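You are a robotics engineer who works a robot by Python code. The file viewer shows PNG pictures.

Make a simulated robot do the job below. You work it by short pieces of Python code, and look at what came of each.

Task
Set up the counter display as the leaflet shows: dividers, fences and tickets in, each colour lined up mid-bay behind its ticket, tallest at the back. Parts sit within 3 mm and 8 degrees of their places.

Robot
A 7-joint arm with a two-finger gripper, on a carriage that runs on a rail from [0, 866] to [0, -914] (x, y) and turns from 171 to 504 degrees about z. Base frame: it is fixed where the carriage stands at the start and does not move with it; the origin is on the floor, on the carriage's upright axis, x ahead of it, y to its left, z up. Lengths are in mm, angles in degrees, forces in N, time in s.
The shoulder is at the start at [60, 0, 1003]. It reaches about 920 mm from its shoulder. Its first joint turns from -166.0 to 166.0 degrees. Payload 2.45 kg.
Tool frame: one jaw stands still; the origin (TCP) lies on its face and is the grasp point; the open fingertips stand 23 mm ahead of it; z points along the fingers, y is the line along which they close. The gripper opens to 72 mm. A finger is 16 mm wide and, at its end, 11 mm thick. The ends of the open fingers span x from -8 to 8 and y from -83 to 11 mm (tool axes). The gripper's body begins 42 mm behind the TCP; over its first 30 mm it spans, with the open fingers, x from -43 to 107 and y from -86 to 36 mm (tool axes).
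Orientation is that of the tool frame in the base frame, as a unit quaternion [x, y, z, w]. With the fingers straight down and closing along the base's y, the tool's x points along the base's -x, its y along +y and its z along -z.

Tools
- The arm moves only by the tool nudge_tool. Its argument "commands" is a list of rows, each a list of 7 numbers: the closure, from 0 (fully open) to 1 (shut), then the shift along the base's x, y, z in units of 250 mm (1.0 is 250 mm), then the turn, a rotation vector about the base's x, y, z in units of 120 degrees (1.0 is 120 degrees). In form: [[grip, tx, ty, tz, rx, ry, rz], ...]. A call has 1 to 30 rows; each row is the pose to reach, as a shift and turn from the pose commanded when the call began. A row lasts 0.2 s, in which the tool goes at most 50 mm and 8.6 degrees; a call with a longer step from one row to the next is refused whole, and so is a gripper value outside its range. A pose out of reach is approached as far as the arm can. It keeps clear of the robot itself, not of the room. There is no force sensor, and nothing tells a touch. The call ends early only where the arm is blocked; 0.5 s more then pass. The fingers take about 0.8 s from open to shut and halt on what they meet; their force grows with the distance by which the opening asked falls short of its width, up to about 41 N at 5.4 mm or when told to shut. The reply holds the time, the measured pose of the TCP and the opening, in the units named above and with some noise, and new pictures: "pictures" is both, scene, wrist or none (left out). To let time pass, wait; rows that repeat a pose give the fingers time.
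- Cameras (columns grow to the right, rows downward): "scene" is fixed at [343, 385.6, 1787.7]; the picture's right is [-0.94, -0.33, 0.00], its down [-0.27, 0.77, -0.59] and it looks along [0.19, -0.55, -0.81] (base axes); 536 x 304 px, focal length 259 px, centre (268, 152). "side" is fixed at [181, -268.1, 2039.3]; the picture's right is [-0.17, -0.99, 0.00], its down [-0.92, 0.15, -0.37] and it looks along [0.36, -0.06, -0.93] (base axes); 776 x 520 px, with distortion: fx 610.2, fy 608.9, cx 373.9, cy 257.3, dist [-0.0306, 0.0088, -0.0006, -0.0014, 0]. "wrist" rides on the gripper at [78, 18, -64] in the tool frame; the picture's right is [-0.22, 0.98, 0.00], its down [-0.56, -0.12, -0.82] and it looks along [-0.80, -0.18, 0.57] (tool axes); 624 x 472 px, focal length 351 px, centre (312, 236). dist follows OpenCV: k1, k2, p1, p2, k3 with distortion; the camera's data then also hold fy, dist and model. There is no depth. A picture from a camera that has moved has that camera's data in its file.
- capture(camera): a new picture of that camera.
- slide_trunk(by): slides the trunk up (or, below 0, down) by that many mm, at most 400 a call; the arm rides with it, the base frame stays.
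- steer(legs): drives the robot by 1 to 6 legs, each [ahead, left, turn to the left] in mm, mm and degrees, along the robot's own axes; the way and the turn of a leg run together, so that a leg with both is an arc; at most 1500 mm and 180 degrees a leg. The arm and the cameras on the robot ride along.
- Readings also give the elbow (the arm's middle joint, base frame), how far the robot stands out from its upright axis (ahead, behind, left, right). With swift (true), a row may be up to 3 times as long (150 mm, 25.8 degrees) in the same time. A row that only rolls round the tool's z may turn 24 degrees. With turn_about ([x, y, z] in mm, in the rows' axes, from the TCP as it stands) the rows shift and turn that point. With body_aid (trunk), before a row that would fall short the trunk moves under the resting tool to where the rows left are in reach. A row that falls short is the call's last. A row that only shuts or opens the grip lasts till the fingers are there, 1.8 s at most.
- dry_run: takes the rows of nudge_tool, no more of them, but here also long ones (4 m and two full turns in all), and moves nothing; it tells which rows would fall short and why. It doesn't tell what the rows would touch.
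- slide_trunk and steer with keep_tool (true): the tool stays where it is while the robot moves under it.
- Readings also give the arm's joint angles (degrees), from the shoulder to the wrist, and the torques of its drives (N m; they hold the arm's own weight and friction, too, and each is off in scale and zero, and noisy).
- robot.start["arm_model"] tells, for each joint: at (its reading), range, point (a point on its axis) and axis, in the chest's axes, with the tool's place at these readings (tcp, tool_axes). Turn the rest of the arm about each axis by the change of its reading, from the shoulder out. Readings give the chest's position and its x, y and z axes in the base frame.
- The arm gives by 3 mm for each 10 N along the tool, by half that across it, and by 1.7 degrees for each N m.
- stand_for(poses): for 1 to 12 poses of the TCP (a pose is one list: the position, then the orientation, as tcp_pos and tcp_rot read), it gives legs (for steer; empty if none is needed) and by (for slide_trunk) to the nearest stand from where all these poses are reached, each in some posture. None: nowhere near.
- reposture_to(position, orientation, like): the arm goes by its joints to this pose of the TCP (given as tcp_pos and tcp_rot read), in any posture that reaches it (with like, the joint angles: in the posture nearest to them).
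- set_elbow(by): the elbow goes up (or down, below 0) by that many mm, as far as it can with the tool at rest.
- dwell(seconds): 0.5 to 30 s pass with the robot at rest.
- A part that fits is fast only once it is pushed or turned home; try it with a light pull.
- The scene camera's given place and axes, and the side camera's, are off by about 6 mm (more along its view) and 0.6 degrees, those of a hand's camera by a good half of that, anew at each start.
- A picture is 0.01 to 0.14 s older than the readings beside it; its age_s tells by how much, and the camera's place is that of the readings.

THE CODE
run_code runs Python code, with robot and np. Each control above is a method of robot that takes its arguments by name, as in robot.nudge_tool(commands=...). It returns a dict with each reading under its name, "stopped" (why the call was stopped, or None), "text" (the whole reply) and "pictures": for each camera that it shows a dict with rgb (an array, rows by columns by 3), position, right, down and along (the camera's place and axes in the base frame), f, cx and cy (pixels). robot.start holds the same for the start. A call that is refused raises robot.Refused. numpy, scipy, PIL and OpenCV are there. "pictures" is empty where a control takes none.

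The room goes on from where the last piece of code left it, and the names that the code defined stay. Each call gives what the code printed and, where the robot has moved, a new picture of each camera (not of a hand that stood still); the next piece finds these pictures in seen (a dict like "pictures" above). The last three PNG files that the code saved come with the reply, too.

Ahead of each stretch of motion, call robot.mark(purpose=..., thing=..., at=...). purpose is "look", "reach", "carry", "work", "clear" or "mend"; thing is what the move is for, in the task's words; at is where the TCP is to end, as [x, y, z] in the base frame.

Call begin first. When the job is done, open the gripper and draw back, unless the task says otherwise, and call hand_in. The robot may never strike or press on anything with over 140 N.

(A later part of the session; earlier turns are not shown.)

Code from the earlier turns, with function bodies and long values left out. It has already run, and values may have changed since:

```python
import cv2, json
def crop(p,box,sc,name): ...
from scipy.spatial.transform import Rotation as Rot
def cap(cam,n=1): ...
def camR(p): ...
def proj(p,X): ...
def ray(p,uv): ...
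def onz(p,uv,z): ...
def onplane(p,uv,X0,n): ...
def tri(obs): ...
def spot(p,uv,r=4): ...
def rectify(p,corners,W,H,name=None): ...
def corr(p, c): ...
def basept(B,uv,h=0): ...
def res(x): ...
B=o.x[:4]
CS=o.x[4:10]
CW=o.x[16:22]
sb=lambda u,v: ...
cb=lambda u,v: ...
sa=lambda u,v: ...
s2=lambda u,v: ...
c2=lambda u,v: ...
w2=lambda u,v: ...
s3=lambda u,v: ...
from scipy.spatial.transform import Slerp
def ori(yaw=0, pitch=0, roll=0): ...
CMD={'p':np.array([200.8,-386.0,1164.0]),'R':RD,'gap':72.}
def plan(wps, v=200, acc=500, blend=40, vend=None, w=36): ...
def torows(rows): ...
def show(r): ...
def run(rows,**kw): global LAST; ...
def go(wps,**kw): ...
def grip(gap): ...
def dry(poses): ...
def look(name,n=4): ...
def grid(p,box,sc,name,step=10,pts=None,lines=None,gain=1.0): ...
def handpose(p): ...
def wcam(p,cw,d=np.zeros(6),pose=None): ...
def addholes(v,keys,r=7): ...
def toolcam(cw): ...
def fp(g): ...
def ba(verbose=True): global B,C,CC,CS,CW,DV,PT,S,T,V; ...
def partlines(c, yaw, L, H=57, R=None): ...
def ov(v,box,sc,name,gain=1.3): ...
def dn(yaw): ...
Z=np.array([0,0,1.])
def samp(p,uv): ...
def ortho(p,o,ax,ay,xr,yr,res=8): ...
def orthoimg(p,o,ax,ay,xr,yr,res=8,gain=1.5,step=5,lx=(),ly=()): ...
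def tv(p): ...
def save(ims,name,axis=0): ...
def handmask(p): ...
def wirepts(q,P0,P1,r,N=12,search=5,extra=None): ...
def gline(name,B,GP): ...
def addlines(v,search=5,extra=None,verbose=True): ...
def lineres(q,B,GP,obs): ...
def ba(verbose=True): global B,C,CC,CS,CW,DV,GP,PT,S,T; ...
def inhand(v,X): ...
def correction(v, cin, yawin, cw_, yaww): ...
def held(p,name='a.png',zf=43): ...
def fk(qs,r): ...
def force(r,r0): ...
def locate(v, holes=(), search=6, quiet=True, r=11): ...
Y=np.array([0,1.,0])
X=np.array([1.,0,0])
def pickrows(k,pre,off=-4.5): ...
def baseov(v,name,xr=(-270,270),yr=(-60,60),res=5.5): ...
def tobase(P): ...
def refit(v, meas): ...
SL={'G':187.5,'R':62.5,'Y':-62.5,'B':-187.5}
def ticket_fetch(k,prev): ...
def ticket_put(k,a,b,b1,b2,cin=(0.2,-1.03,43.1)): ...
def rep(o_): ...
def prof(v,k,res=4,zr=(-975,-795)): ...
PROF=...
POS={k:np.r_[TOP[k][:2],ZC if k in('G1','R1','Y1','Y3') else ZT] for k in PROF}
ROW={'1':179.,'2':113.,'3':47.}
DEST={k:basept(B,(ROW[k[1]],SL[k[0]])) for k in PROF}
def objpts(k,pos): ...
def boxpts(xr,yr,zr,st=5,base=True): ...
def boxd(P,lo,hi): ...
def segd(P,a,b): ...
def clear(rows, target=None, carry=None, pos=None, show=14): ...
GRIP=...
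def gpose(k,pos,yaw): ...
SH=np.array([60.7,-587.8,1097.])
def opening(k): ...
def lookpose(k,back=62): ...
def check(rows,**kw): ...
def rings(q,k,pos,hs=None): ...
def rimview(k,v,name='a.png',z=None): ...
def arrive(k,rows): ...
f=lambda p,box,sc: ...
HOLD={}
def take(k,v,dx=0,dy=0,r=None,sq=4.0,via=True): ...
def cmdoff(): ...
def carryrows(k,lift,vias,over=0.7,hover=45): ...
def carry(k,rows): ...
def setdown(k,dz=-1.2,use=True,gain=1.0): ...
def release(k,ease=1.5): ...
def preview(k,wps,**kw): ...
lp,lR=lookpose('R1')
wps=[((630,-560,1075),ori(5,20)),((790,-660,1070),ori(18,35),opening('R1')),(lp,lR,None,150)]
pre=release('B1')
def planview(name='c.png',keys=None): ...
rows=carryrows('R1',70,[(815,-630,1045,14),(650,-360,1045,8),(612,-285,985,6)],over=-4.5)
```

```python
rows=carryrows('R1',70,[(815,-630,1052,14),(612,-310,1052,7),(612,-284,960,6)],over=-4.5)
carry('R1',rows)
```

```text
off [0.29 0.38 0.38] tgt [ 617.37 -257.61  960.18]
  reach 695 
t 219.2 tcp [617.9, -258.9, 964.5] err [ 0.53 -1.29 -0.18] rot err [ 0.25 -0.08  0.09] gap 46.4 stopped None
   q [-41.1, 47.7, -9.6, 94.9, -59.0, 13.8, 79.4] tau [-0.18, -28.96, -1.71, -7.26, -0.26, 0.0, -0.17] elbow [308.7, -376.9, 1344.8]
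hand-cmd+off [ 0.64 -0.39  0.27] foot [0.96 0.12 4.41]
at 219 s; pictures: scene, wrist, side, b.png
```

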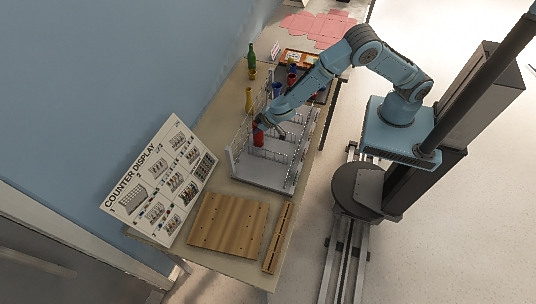

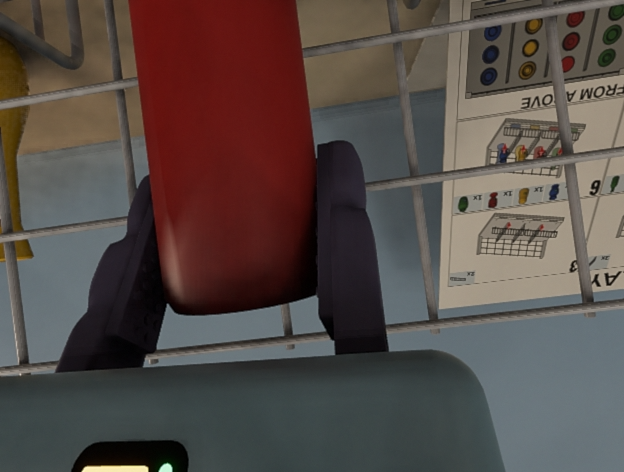

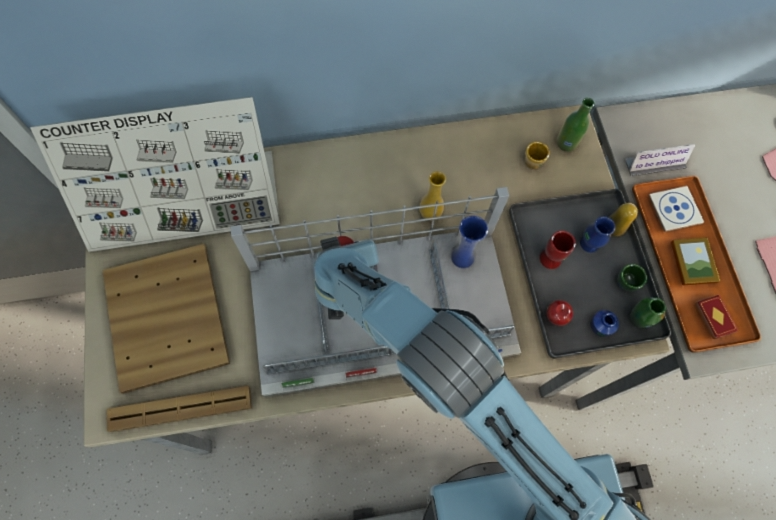

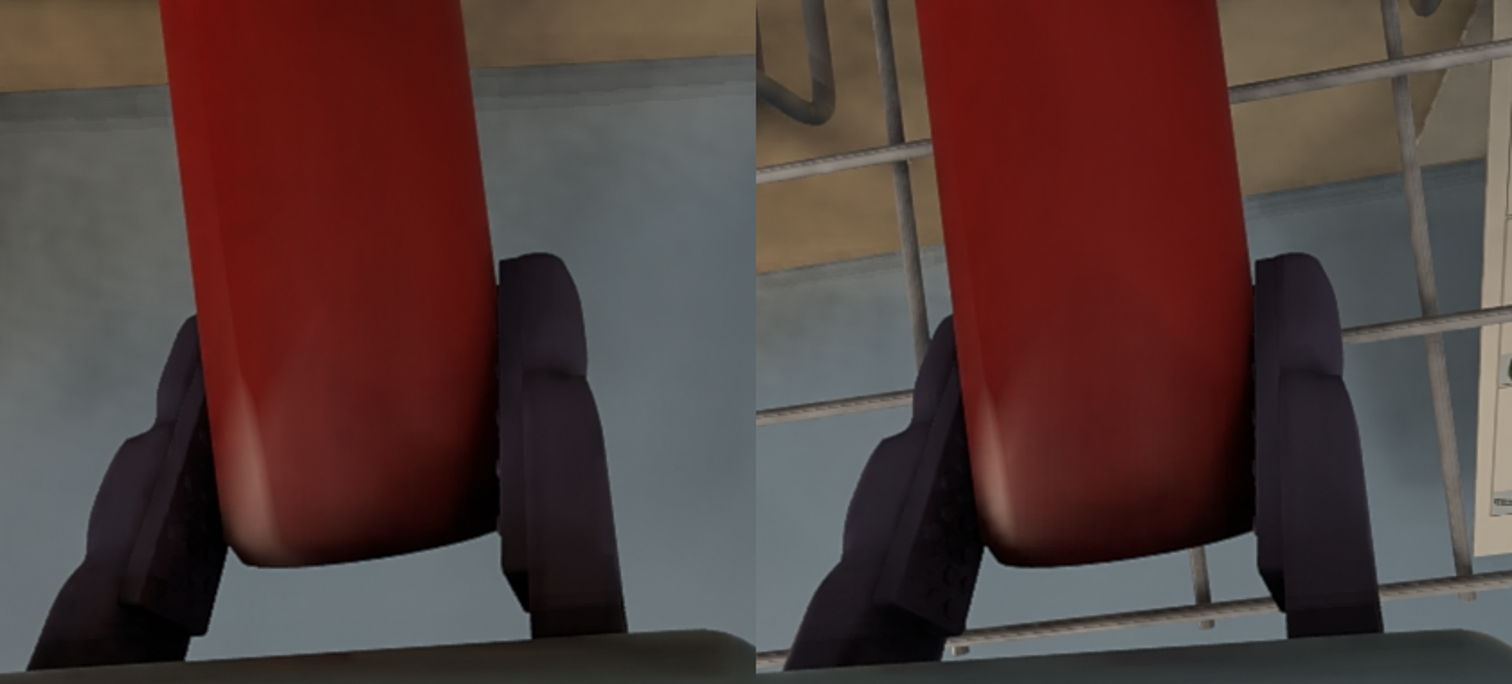

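```python
setdown('R1',dz=-0.9,gain=0.6)
```

```text
R1_3 v0 9 -0.8; R1_3 v1 11 -0.35; R1_3 v3 6 1.27; R1_3 v4 3 0.6; R1_3 h0 12 1.45; R1_3 h1 9 0.45; R1_3 h2 5 -1.5; 
R1_3 v0 9 0.5; R1_3 v1 11 -0.2; R1_3 v2 8 -2.1; R1_3 v3 6 0.12; R1_3 v4 4 -0.2; R1_3 h0 13 0.32; R1_3 h1 10 -0.2; R1_3 h2 8 -0.68; 
R1_3 n 69 0 chi2 146.5 d [ 0.56 -0.26 -0.42 -0.06 -0.32  0.07] hand [ 618.29 -258.64  963.87] -cmd [ 0.91 -1.03 -0.81] [ 0.17 -0.45  0.17] sd [0.07 0.11 0.11 0.03 0.08 0.05]
foot error by grid [3.14 0.03 5.24]
t 222.2 tcp [615.3, -258.4, 962.2] err [-0.19 -0.77  2.92] rot err [ 0.12 -0.45  0.16] gap 46.4 stopped None
   q [-42.4, 48.0, -11.2, 95.3, -59.2, 12.7, 80.9] tau [-1.07, -22.95, -0.94, -3.88, -0.1, 0.09, -0.02] elbow [304.8, -372.0, 1342.7]
force [ 3.38  0.73 10.5 ]
hand-cmd+off [-0.11  0.24  2.87] foot [-0.94  0.57  1.66]


R1_4 n 67 0 chi2 87.2 d [ 0.97  0.01  0.02 -0.13 -0.14 -0.  ] hand [ 616.07 -257.76  961.51] -cmd [ 0.57 -0.14  2.23] [ 0.03 -0.59  0.17] sd [0.07 0.1  0.1  0.03 0.07 0.05]
at 222 s; pictures: scene, wrist, side, b.png
```

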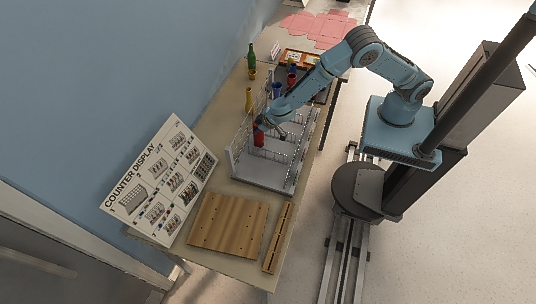

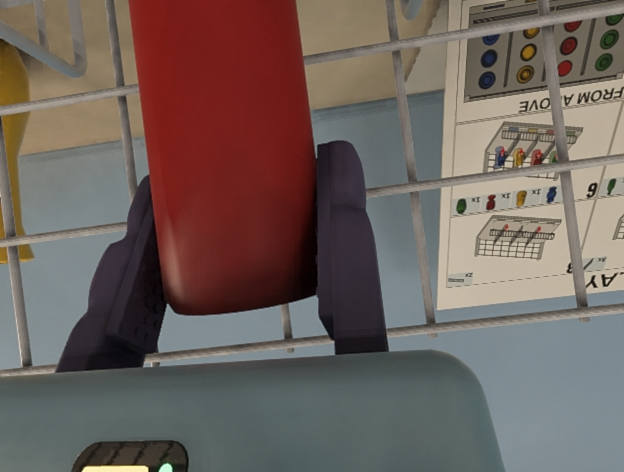

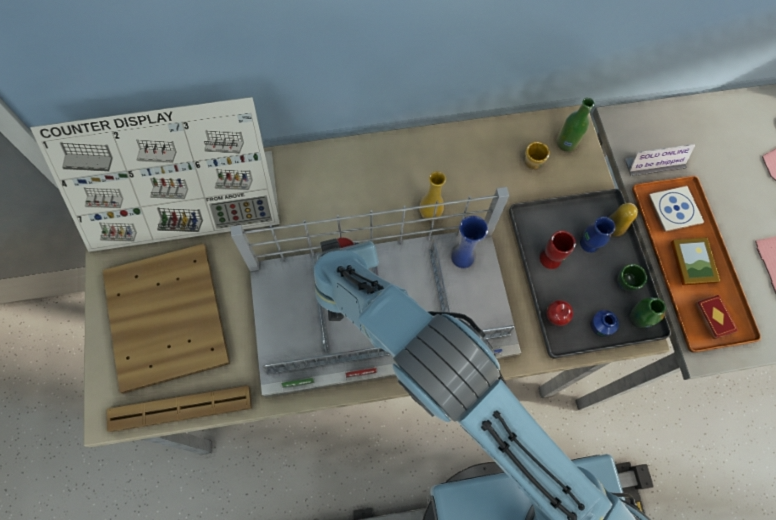

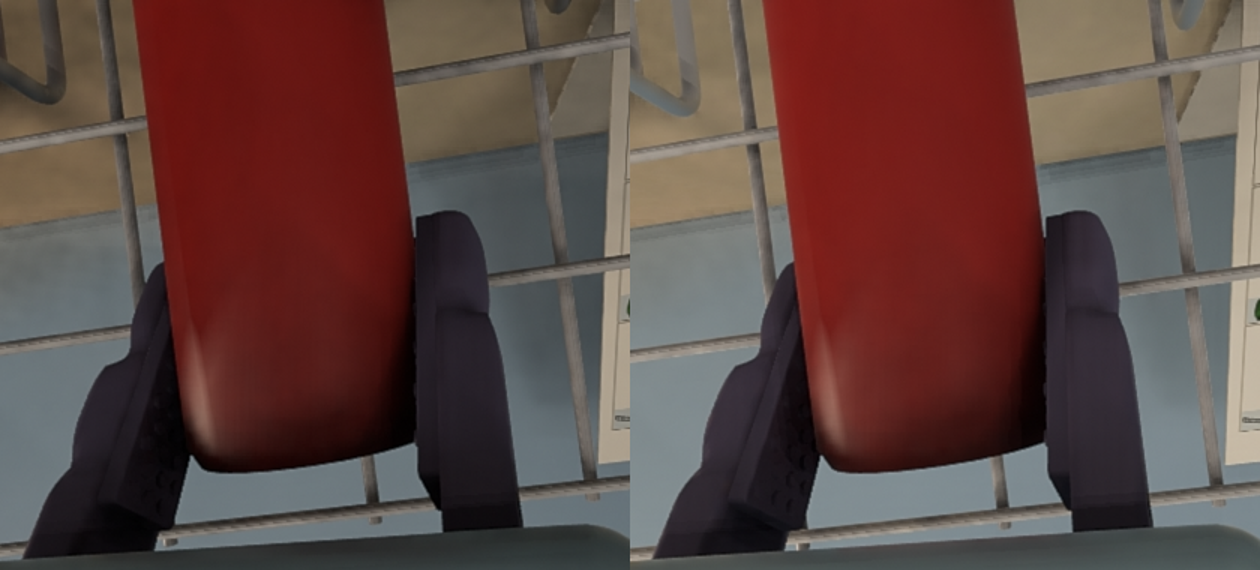

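```python
def bend(rows):
    out=[]
    for p,R,g in rows:
        f_=R.apply(Z); w=p-181.6*f_; L=np.linalg.norm(w-SH); u=(w-SH)/L; a=(407.7**2-326.4**2+L*L)/(2*L); up=Z-u*u[2]; up/=np.linalg.norm(up); el=SH+a*u+up*np.sqrt(max(407.7**2-a*a,0))
        fo=(w-el)/326.4; sd=np.cross(fo,Z); sd/=np.linalg.norm(sd); dwn=np.cross(fo,sd); out.append('%d/%d'%(np.degrees(np.arcsin(f_@dwn)),np.degrees(np.arcsin(f_@sd))))
    print('  bend down/right',' '.join(out))
for k in('G1','Y1','Y3'): DEST[k][2]=B[2]+2.6
GRIP['G1']=(133,11.2,3,52,-16,2); lp,lR=lookpose('G1'); print(lp)
wps=[((600,-300,1075),ori(2,28)),((760,-660,1085),ori(-16,38),40),((815,-800,1020),ori(-16,50),opening('G1')),(lp,lR,None,150)]
preview('R1',wps,v=220,blend=80); bend(plan(wps,v=220,blend=80))
```

```text
[ 833.85 -814.93  976.72]
rows 18
  reach 663 
every row is in reach
  bend down/right 13/16 16/15 22/14 28/13 29/13 28/12 27/12 25/11 25/10 24/10 24/9 24/8 24/7 22/6 19/4 15/2 12/0 10/0 9/0 8/0
at 222 s; pictures: scene, wrist, side
```

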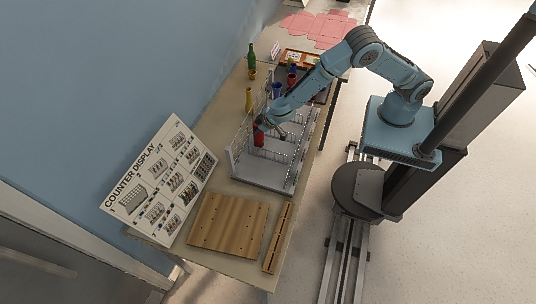

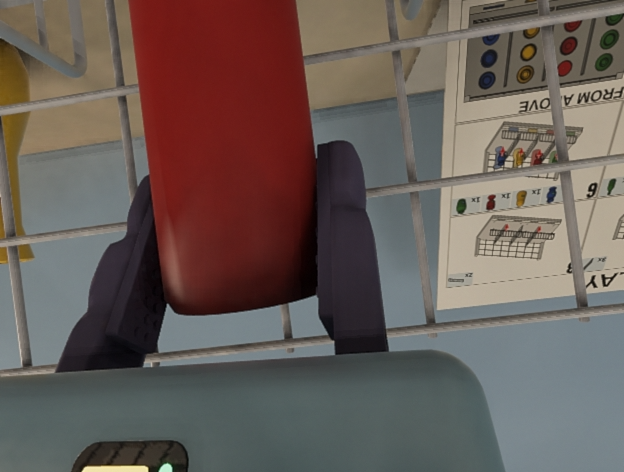

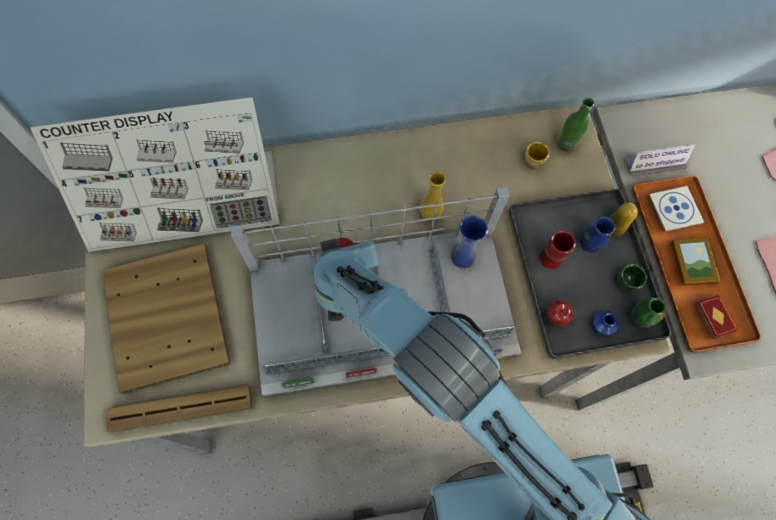

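```python
GRIP['G1']=(133,11.2,3,49,-18,2); lp,lR=lookpose('G1',55); gp_,gR=gpose('G1',POS['G1'],-18); clear([(gp_,gR,30)],target='G1')
wps=[((600,-300,1075),ori(2,28)),((760,-660,1085),ori(-17,38),40),((822,-802,1020),ori(-18,47),opening('G1')),(lp,lR,None,150)]
preview('R1',wps,v=220,blend=80)
pre=release('R1',2.2); arrive('G1',plan(pre+wps,v=220,blend=80)); planview(keys=['R1','B1'])
```

```text
reach 719 
rows 18
  reach 677 
every row is in reach
t 223.0 tcp [615.3, -258.2, 961.7] err [-0.19 -0.57  0.22] rot err [-0.08  0.01  0.35] gap 58.2 stopped None
   q [-41.6, 48.0, -10.1, 95.1, -59.0, 13.7, 79.7] tau [0.2, -27.43, -1.2, -6.59, -0.15, 0.09, -0.17] elbow [311.8, -376.2, 1346.1]
t 227.6 tcp [842.5, -817.5, 974.0] err [ 0.51 -1.81 -0.75] rot err [0.23 0.04 0.02] gap 38.4 stopped None
   q [20.1, 65.1, 8.8, 57.7, -41.4, 11.9, 30.2] tau [-0.9, -33.53, 0.52, -7.92, -0.13, -0.69, -0.03] elbow [424.1, -712.3, 1231.7]
at 228 s; pictures: scene, wrist, side, a.png, b.png, c.png
```

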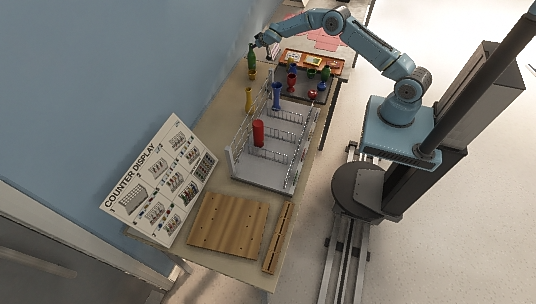

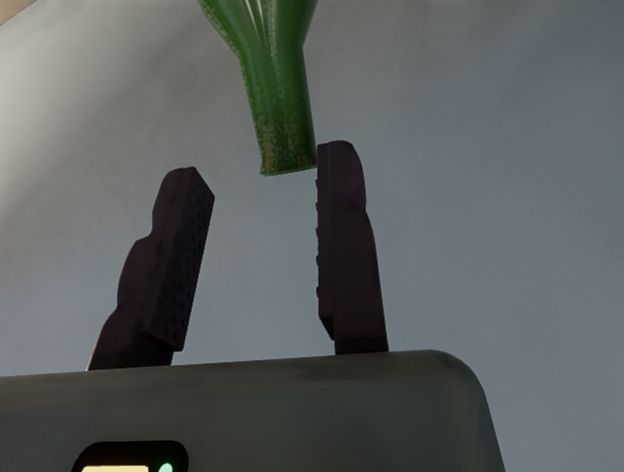

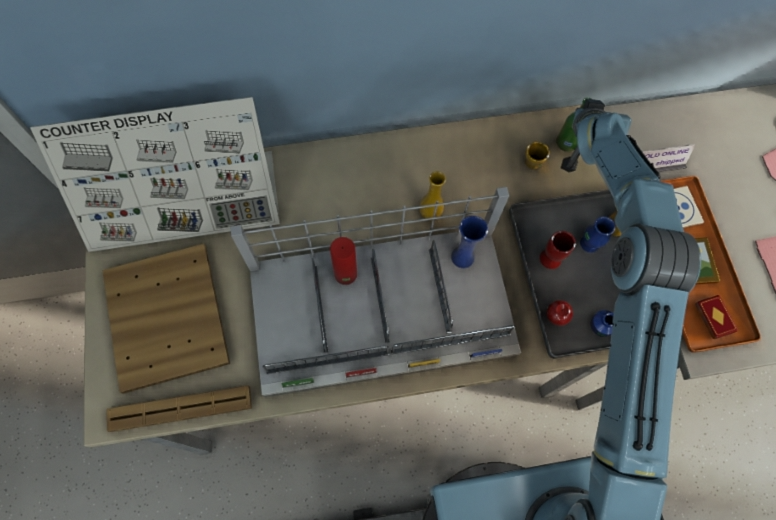

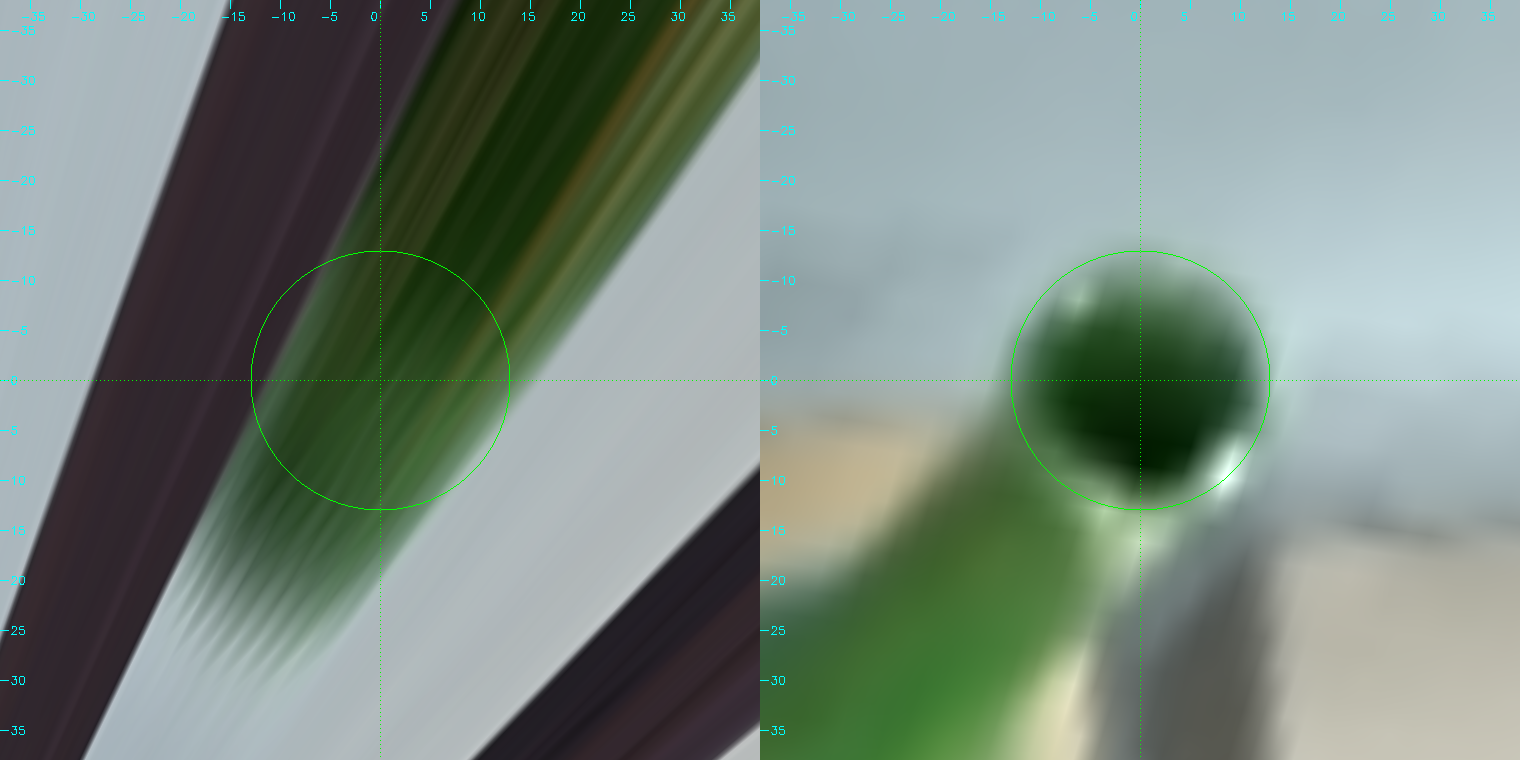

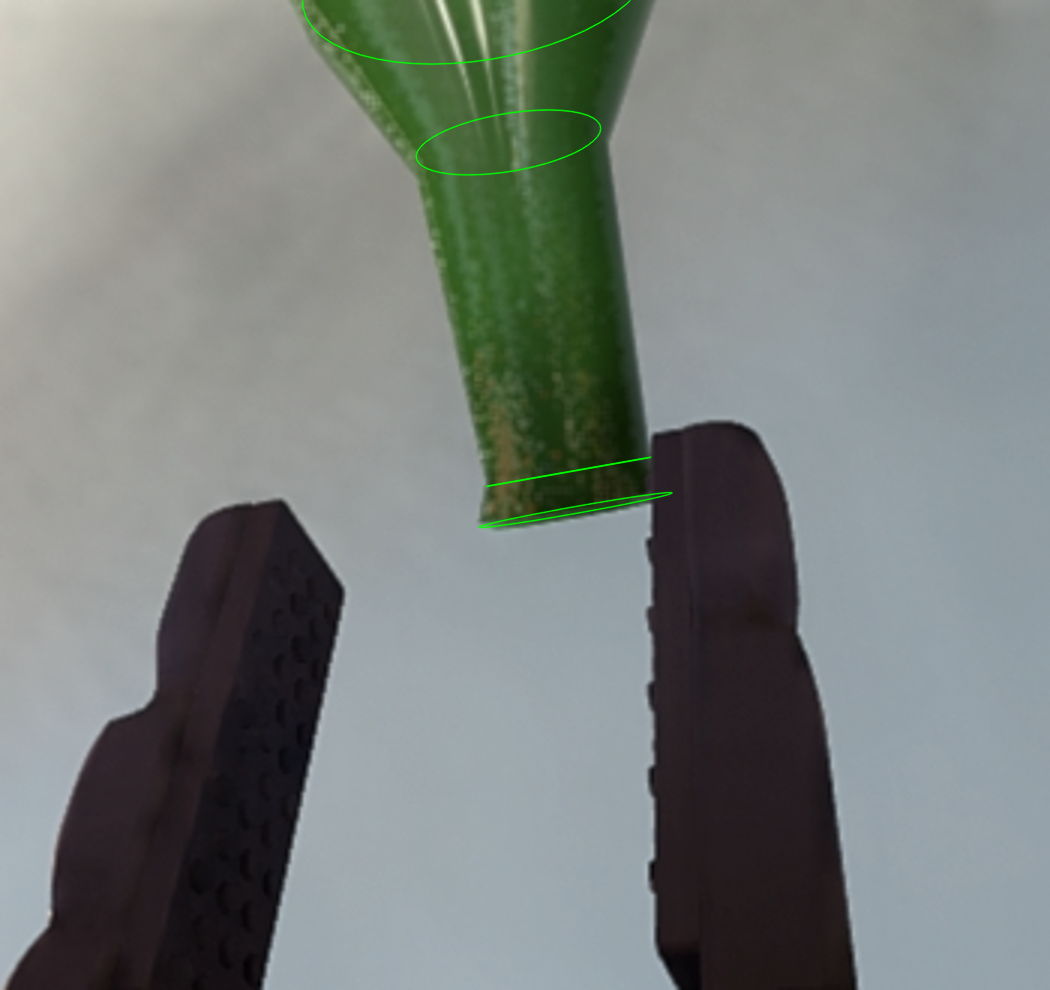

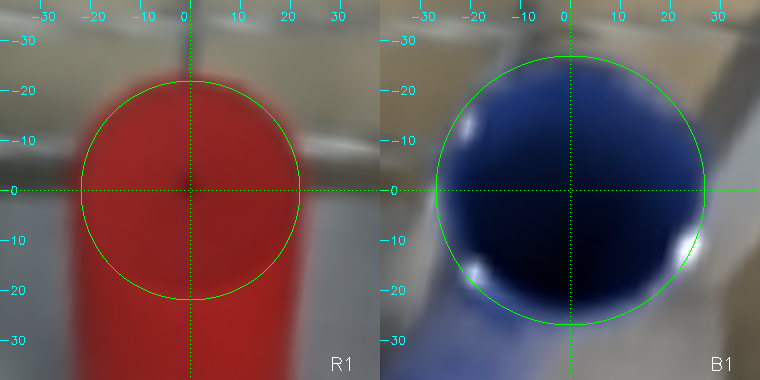

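```python
take('G1','G1_1',-0.3,0.2,11.1,sq=4.5)
rows=carryrows('G1',40,[(835,-770,950,-18),(775,-600,1055,-16),(650,-260,1055,-6),(612,-165,1010,2),(614,-156,940,2)],over=-4.5)
print(robot.dry_run(commands=torows(rows[1::2]))['text'],len(rows)); bend(rows)
```

```text
reach 718 
t 232.5 tcp [878.5, -832.6, 938.9] err [-0.94 -0.96 -0.69] rot err [0.27 0.18 0.28] gap 23.5 stopped None
   q [21.5, 78.0, 18.1, 35.7, -42.2, 23.3, 15.5] tau [-0.64, -34.25, 1.53, -8.46, -0.19, -0.73, -0.04] elbow [440.5, -721.8, 1145.2]
off [0.31 0.55 0.92] tgt [ 618.49 -143.73  973.45]
  reach 718 
every row is in reach 30
  bend down/right 25/1 25/1 26/1 24/2 22/3 22/4 21/5 21/7 22/9 22/11 24/13 24/15 23/17 23/19 23/21 23/23 23/25 24/27 25/29 26/30 26/31 25/31 24/31 21/31 18/31 15/31 13/31 11/31 10/31 10/31
at 233 s; pictures: scene, wrist, side, b.png
```

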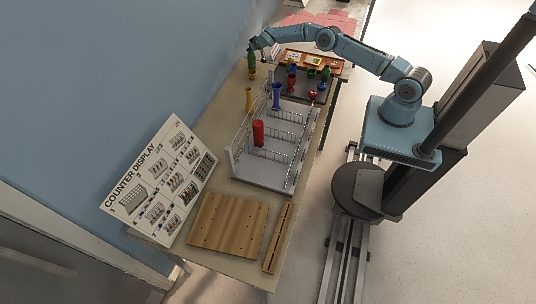

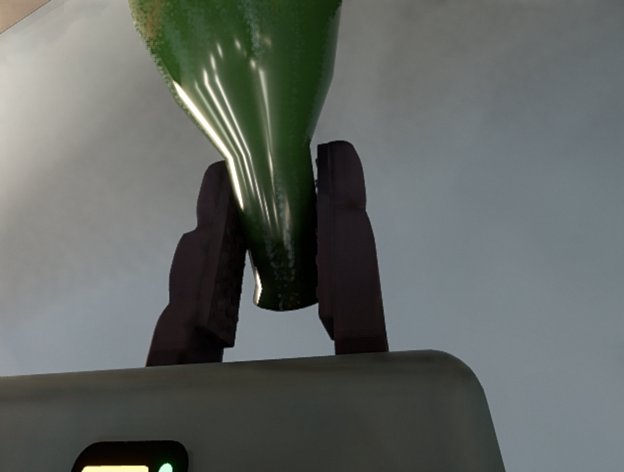

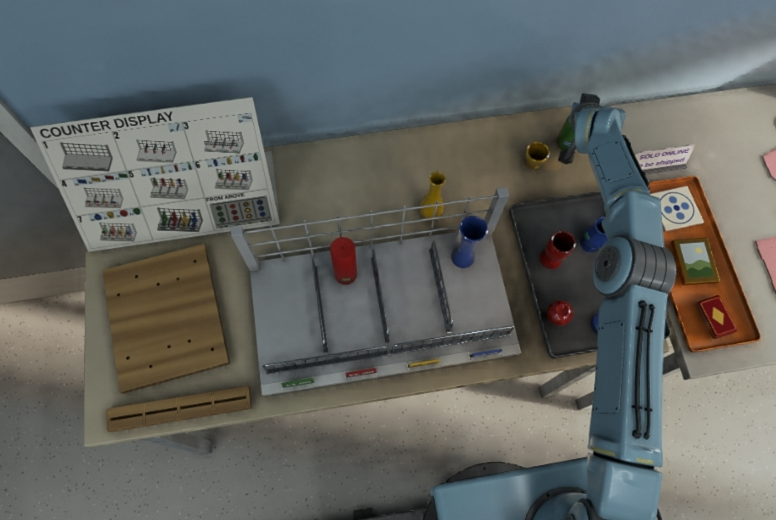

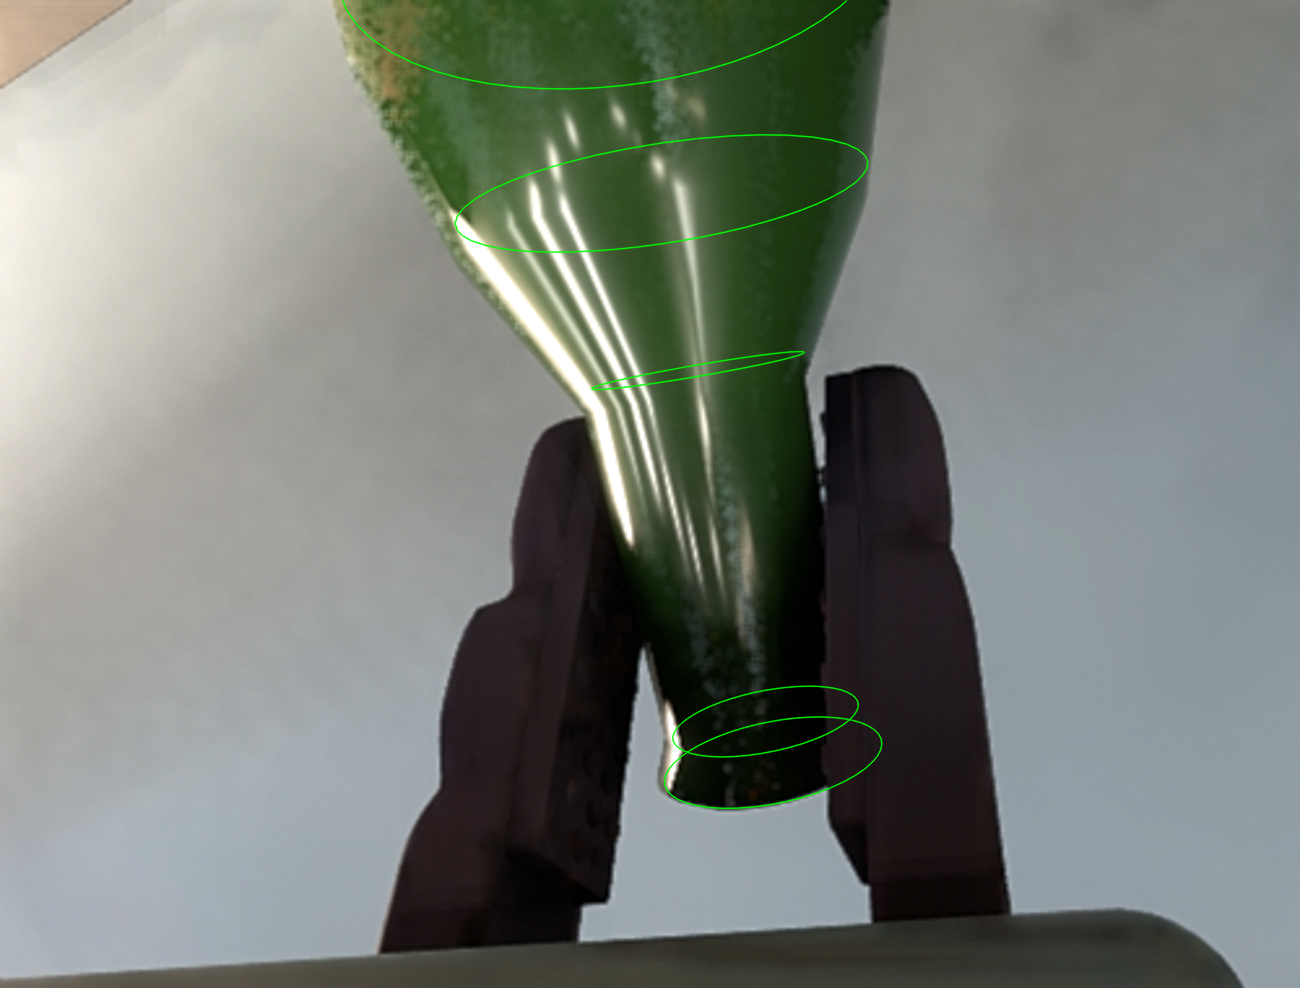

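```python
carry('G1',rows)
```

```text
t 239.0 tcp [618.0, -145.0, 977.3] err [-0.49 -1.27 -0.65] rot err [-0.08  0.07  0.11] gap 23.5 stopped None
   q [-55.0, 55.7, -15.9, 81.0, -75.6, 26.4, 101.8] tau [-1.14, -30.33, -3.51, -7.32, -0.61, 0.16, -0.07] elbow [272.8, -302.8, 1295.8]
hand-cmd+off [-0.04 -0.17  0.04] foot [-0.17 -0.17  4.72]
at 239 s; pictures: scene, wrist, side, b.png
```

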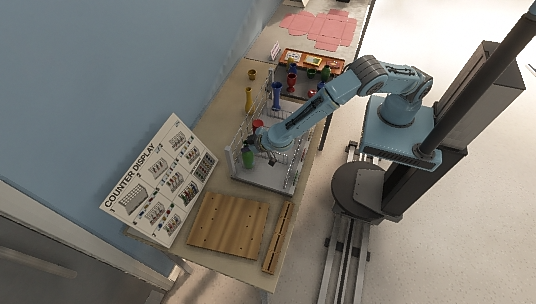

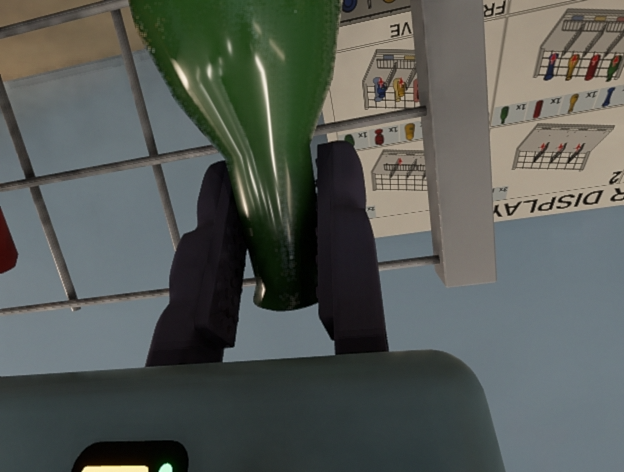

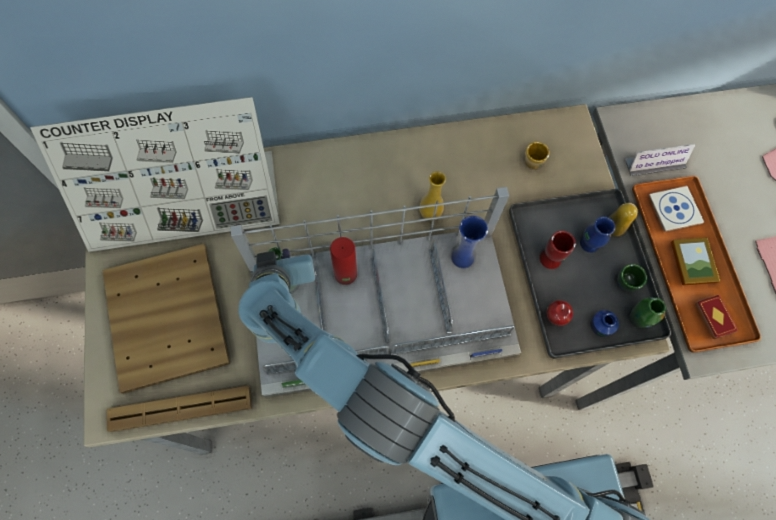

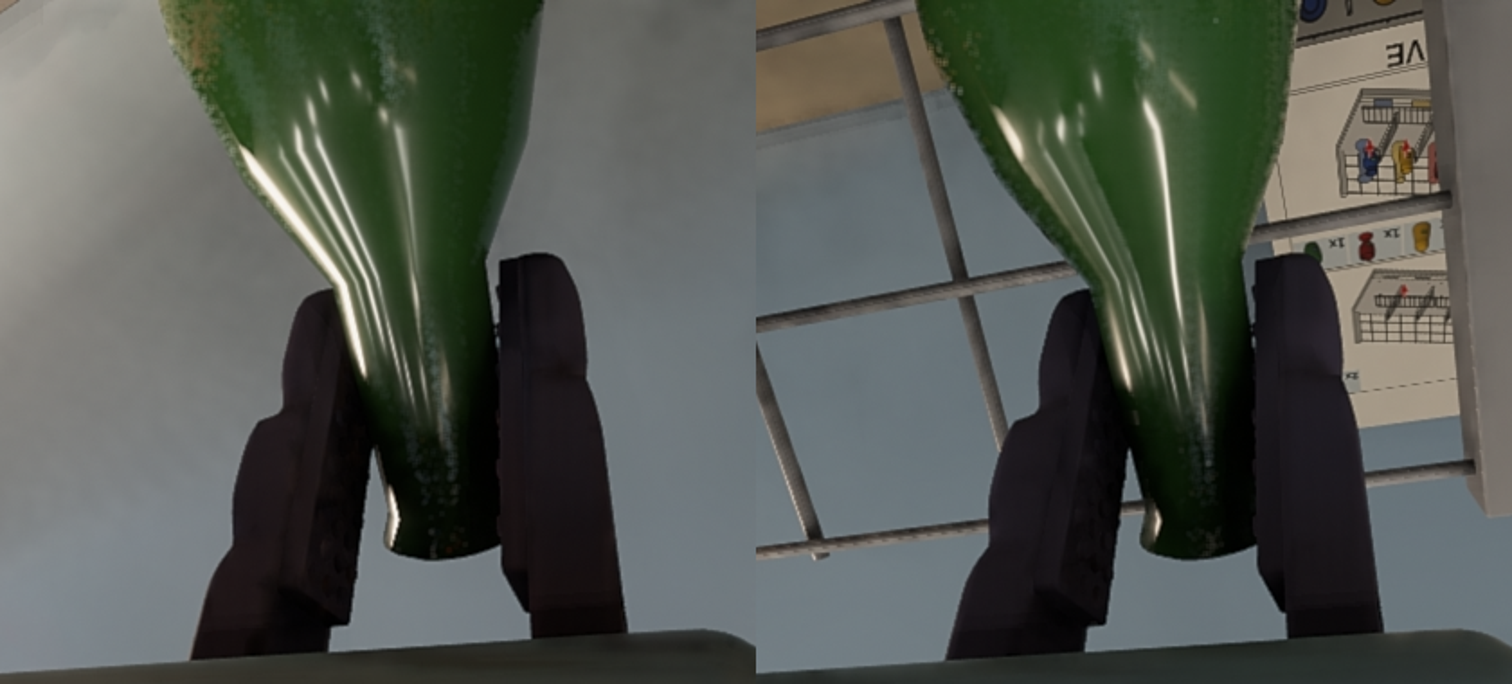

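```python
setdown('G1',dz=-0.9,gain=0.5)
```

```text
G1_3 v0 4 -1.0; G1_3 v1 7 1.4; G1_3 v2 7 1.9; G1_3 h0 3 4.4; G1_3 h1 9 1.27; G1_3 h2 5 -1.15; 
G1_3 v1 7 0.3; G1_3 v2 7 -0.3; G1_3 h0 3 0.6; G1_3 h1 9 0.05; G1_3 h2 7 -0.4; 
G1_3 n 33 0 chi2 37.2 d [ 2.7  -0.83  0.21  0.05 -0.19 -0.2 ] hand [ 620.83 -145.28  977.46] -cmd [ 2.34 -1.55 -0.49] [ 0.05 -0.13 -0.08] sd [0.25 0.14 0.13 0.04 0.1  0.1 ]
foot error by grid [ 3.83 -0.59  7.53]
t 242.0 tcp [616.9, -145.0, 972.4] err [ 0.32 -1.57 -0.15] rot err [-0.03 -0.08  0.  ] gap 23.5 stopped None
   q [-55.6, 56.1, -16.5, 81.3, -76.0, 26.0, 103.1] tau [-0.13, -30.19, -2.42, -6.6, -0.35, 0.22, -0.18] elbow [271.0, -296.7, 1293.3]
force [-0.64  0.16 -0.64]
hand-cmd+off [ 0.39 -0.34  1.15] foot [-1.23  0.1   0.42]


G1_4 n 30 0 chi2 21.4 d [ 2.   -0.19  0.65  0.06 -0.04 -0.12] hand [ 618.65 -144.51  973.61] -cmd [ 2.07 -1.08  1.05] [ 0.12 -0.16 -0.07] sd [0.23 0.13 0.13 0.04 0.08 0.09]
at 242 s; pictures: scene, wrist, side, b.png
```

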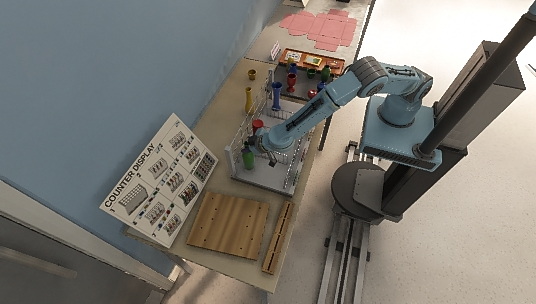

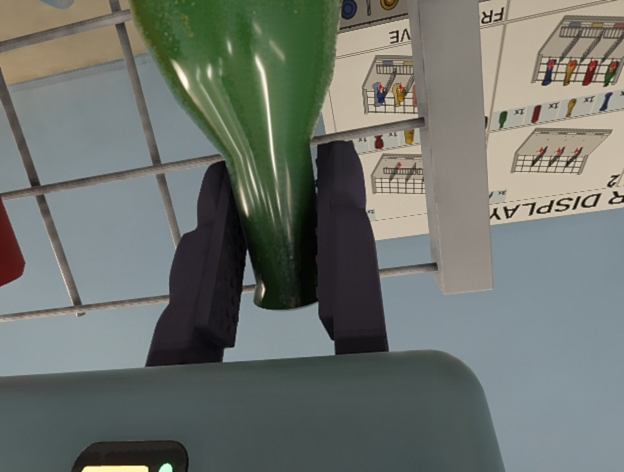

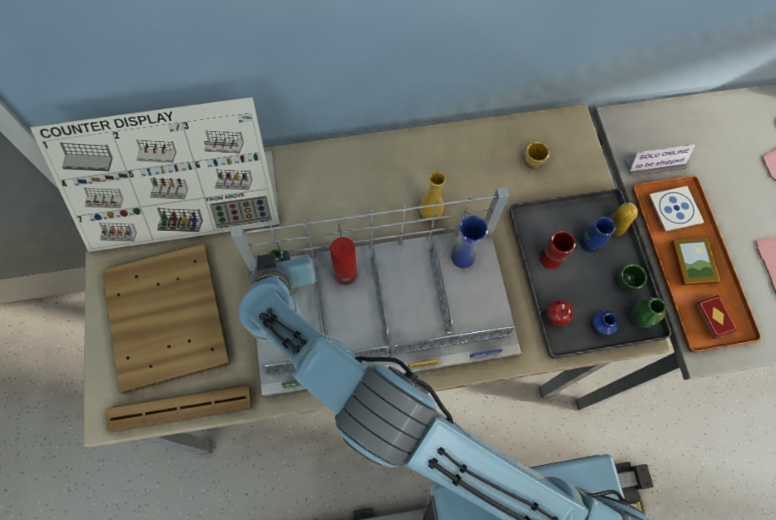

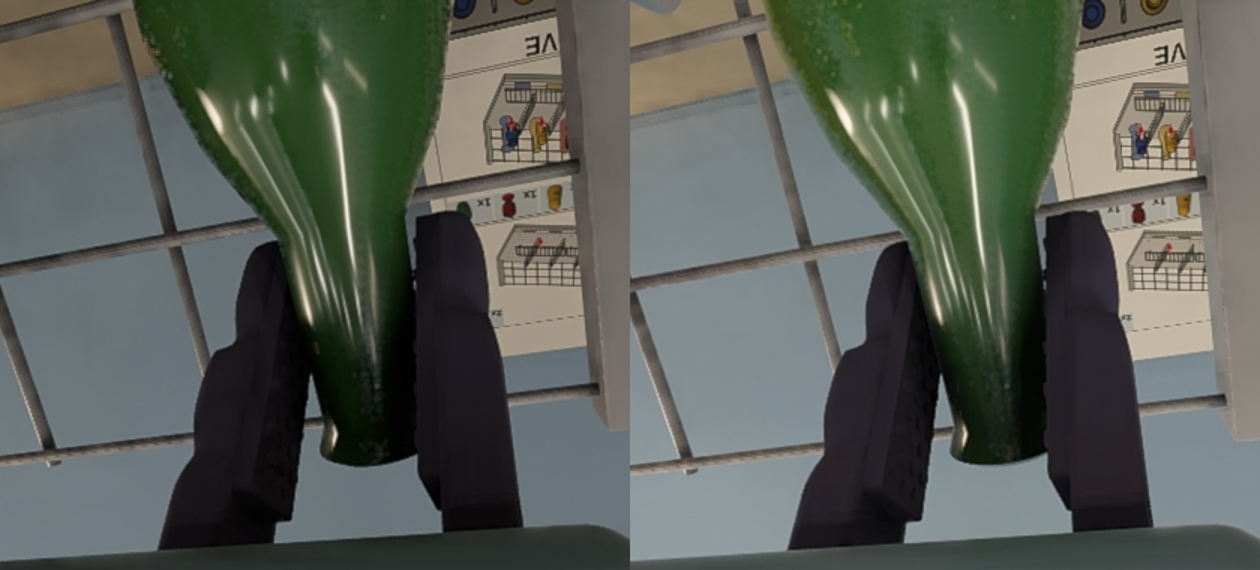

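```python
def lower(k,dz):
    r=go([(CMD['p']-dz*Z,None,None,15)]); print('force',force(r,HOLD[k]['r0'])[:3])
    v=k+'_5'; p=look(v); V[v]=wcam(p,CW); t,Rh=V[v]['hand']; print('hand-cmd+off',t-CMD['p']+cmdoff()); locate(v,[])
lower('G1',1.4)
lp,lR=lookpose('Y1'); print(lp)
wps=[((585,-185,1075),ori(8,32)),((680,-380,1085),ori(60,8),44),(lp+np.array([-3,8,45]),ori(90,0),opening('Y1')),(lp,lR,None,120)]
preview('G1',wps,v=220,blend=70,w=40); bend(plan(wps,v=220,blend=70))
gp_,gR=gpose('Y1',POS['Y1'],92); clear([(gp_+gR.apply([0,5,-z]),gR,47) for z in(0,20,40,60)],target='Y1',show=25)
```

```text
Traceback (most recent call last):
  File "code81", line 5, in <module>
    lower('G1',1.4)
    ~~~~~^^^^^^^^^^
  File "code81", line 3, in lower
    r=go([(CMD['p']-dz*Z,None,None,15)]); print('force',force(r,HOLD[k]['r0'])[:3])
  File "code8", line 49, in go
    def go(wps,**kw): return run(plan(wps,**kw))
                                 ~~~~^^^^^^^^^^
  File "code8", line 32, in plan
    N=max(1,int(np.ceil(T[-1]/.2))); sq=np.interp(np.arange(1,N+1)/N*T[-1],T,ss)
                                                  ~~~~~~~~~^^^^^^^
numpy._core._exceptions._ArrayMemoryError: Unable to allocate 52.2 GiB for an array with shape (7000000000,) and data type int64
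at 242 s; pictures: none, as the robot has not moved
```

```python
def plan(wps,v=200,acc=500,blend=40,w=36):
    P=[CMD['p']];Rs=[CMD['R']];Gs=[CMD['gap']];V_=[]
    for wp in wps:
        wp=list(wp)+[None]*(4-len(wp))
        P.append(np.array(wp[0],float));Rs.append(wp[1] if wp[1] is not None else Rs[-1]);Gs.append(wp[2] if wp[2] is not None else Gs[-1]);V_.append(wp[3] or v)
    n=len(P)-1; ang=np.array([np.degrees((Rs[i+1]*Rs[i].inv()).magnitude()) for i in range(n)])
    L=np.array([max(np.linalg.norm(P[i+1]-P[i]),ang[i]*.5,1e-2) for i in range(n)]); cs=np.r_[0,np.cumsum(L)]
    ss=np.linspace(0,cs[-1],3000)
    X_=np.array([np.interp(ss,cs,np.array(P)[:,k]) for k in range(3)]).T
    for i in range(1,n):
        b=min(blend,L[i-1]*.5,L[i]*.5); m=np.abs(ss-cs[i])<b; t=((ss[m]-cs[i]+b)/(2*b))[:,None]
        A=P[i]+(P[i-1]-P[i])*b/L[i-1];Cc=P[i]+(P[i+1]-P[i])*b/L[i]; X_[m]=(1-t)**2*A+2*t*(1-t)*P[i]+t*t*Cc
    sl=Slerp(cs,Rot.concatenate(Rs)); seg=np.clip(np.searchsorted(cs,ss,side='right')-1,0,n-1)
    vm=np.array([min(V_[i],w*L[i]/max(ang[i],1e-6)) for i in range(n)])[seg]; vm[0]=0;vm[-1]=0;ds=np.diff(ss)
    for i in range(1,len(ss)): vm[i]=min(vm[i],np.sqrt(vm[i-1]**2+2*acc*ds[i-1]))
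    for i in range(len(ss)-2,-1,-1): vm[i]=min(vm[i],np.sqrt(vm[i+1]**2+2*acc*ds[i]))
    T_=np.r_[0,np.cumsum(ds/((vm[1:]+vm[:-1])/2))]
    N=max(1,int(np.ceil(T_[-1]/.2))); sq=np.interp(np.arange(1,N+1)/N*T_[-1],T_,ss)
    return [(np.array([np.interp(q,ss,X_[:,k]) for k in range(3)]),sl(min(q,cs[-1])),float(np.interp(q,cs,Gs))) for q in sq]
lower('G1',1.4)
lp,lR=lookpose('Y1'); print(lp)
wps=[((585,-185,1075),ori(8,32)),((680,-380,1085),ori(60,8),44),(lp+np.array([-3,8,45]),ori(90,0),opening('Y1')),(lp,lR,None,120)]
preview('G1',wps,v=220,blend=70,w=40); bend(plan(wps,v=220,blend=70))
gp_,gR=gpose('Y1',POS['Y1'],92); clear([(gp_+gR.apply([0,5,-z]),gR,47) for z in(0,20,40,60)],target='Y1',show=25)
```

```text
code82:18: RuntimeWarning: divide by zero encountered in divide
  T_=np.r_[0,np.cumsum(ds/((vm[1:]+vm[:-1])/2))]
Traceback (most recent call last):
  File "code82", line 21, in <module>
    lower('G1',1.4)
    ~~~~~^^^^^^^^^^
  File "code81", line 3, in lower
    r=go([(CMD['p']-dz*Z,None,None,15)]); print('force',force(r,HOLD[k]['r0'])[:3])
  File "code8", line 49, in go
    def go(wps,**kw): return run(plan(wps,**kw))
                                 ~~~~^^^^^^^^^^
  File "code82", line 19, in plan
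    N=max(1,int(np.ceil(T_[-1]/.2))); sq=np.interp(np.arange(1,N+1)/N*T_[-1],T_,ss)
            ~~~^^^^^^^^^^^^^^^^^^^^
OverflowError: cannot convert float infinity to integer
at 242 s; pictures: none, as the robot has not moved
```

```python
_plan=plan
def plan(wps,v=200,**kw):
    return _plan([tuple(list(wp[:3])+[float(wp[3])]) if len(wp)>3 and wp[3] else wp for wp in wps],v=float(v),**kw)
lower('G1',1.4)
lp,lR=lookpose('Y1'); print(lp)
wps=[((585,-185,1075),ori(8,32)),((680,-380,1085),ori(60,8),44),(lp+np.array([-3,8,45]),ori(90,0),opening('Y1')),(lp,lR,None,120)]
preview('G1',wps,v=220,blend=70,w=40); bend(plan(wps,v=220,blend=70))
gp_,gR=gpose('Y1',POS['Y1'],92); clear([(gp_+gR.apply([0,5,-z]),gR,47) for z in(0,20,40,60)],target='Y1',show=25)
```

```text
t 242.7 tcp [616.5, -145.1, 972.4] err [-0.08 -1.67  1.25] rot err [ 0.18 -0.28  0.1 ] gap 23.5 stopped None
   q [-55.8, 56.1, -16.8, 81.4, -76.3, 25.8, 103.7] tau [-0.6, -26.12, -1.35, -5.67, -0.13, 0.15, -0.17] elbow [271.0, -298.6, 1292.1]
force [-3.   -3.45  5.62]
hand-cmd+off [ 0.11 -0.58  2.64]


G1_5 n 32 0 chi2 18.6 d [ 1.81 -0.05  0.61  0.01 -0.03 -0.13] hand [ 618.18 -144.61  973.67] -cmd [ 1.61 -1.18  2.51] [ 0.17 -0.33 -0.05] sd [0.23 0.13 0.13 0.04 0.08 0.09]
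[ 729.26 -491.73 1019.7 ]
rows 16
  reach 687 
every row is in reach
  bend down/right 11/30 16/26 24/21 31/16 34/12 37/7 41/4 45/0 50/-1 55/-3 61/-5 67/-5 70/-4 73/-3 76/-2 78/0 78/0 75/0 74/0
  reach 683 grid-body 16; grid-wrist 28
at 243 s; pictures: scene, wrist, side
```

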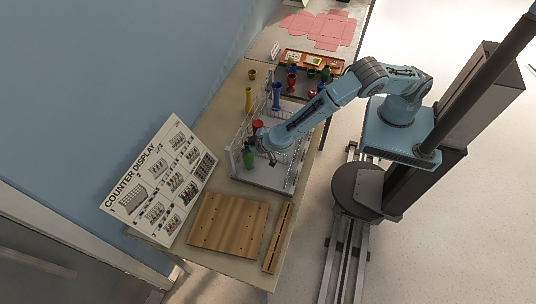

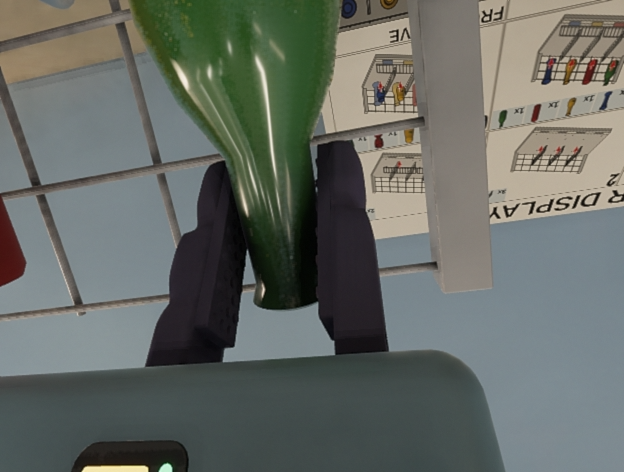

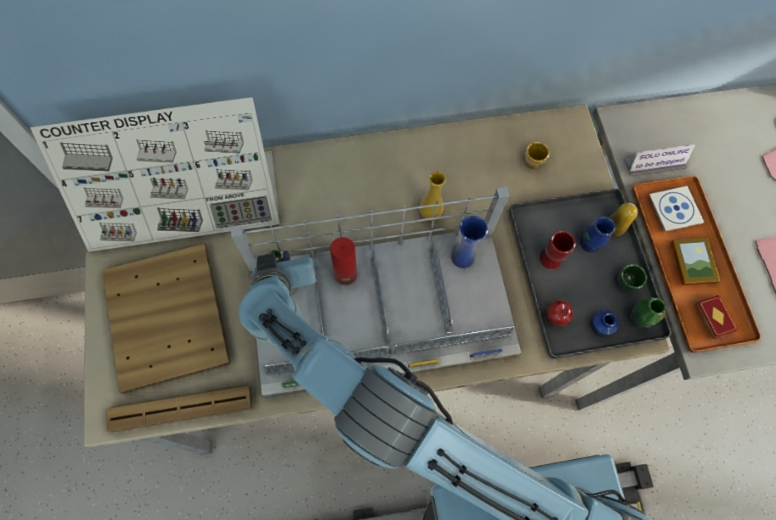

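```python
pre=release('G1',2.0); arrive('Y1',plan(pre+wps,v=220,blend=70,w=40)); planview(keys=['G1','R1','B1'])
```

```text
t 243.2 tcp [616.5, -145.2, 972.3] err [-0.08 -1.77 -0.85] rot err [ 0.18 -0.28  0.1 ] gap 35.2 stopped None
   q [-55.7, 56.1, -16.7, 81.4, -76.1, 25.9, 103.5] tau [-0.49, -29.22, -2.56, -6.53, -0.35, 0.25, -0.11] elbow [269.9, -298.4, 1293.5]
t 247.5 tcp [727.5, -491.6, 1018.5] err [-1.76  0.13 -1.2 ] rot err [ 0.16  0.33 -0.22] gap 46.2 stopped None
   q [6.0, 60.7, 34.9, 55.2, -56.2, 85.8, -93.1] tau [-0.31, -30.96, 3.86, -6.82, -0.01, -0.17, 0.04] elbow [431.3, -601.9, 1264.6]
at 247 s; pictures: scene, wrist, side, a.png, b.png, c.png
```

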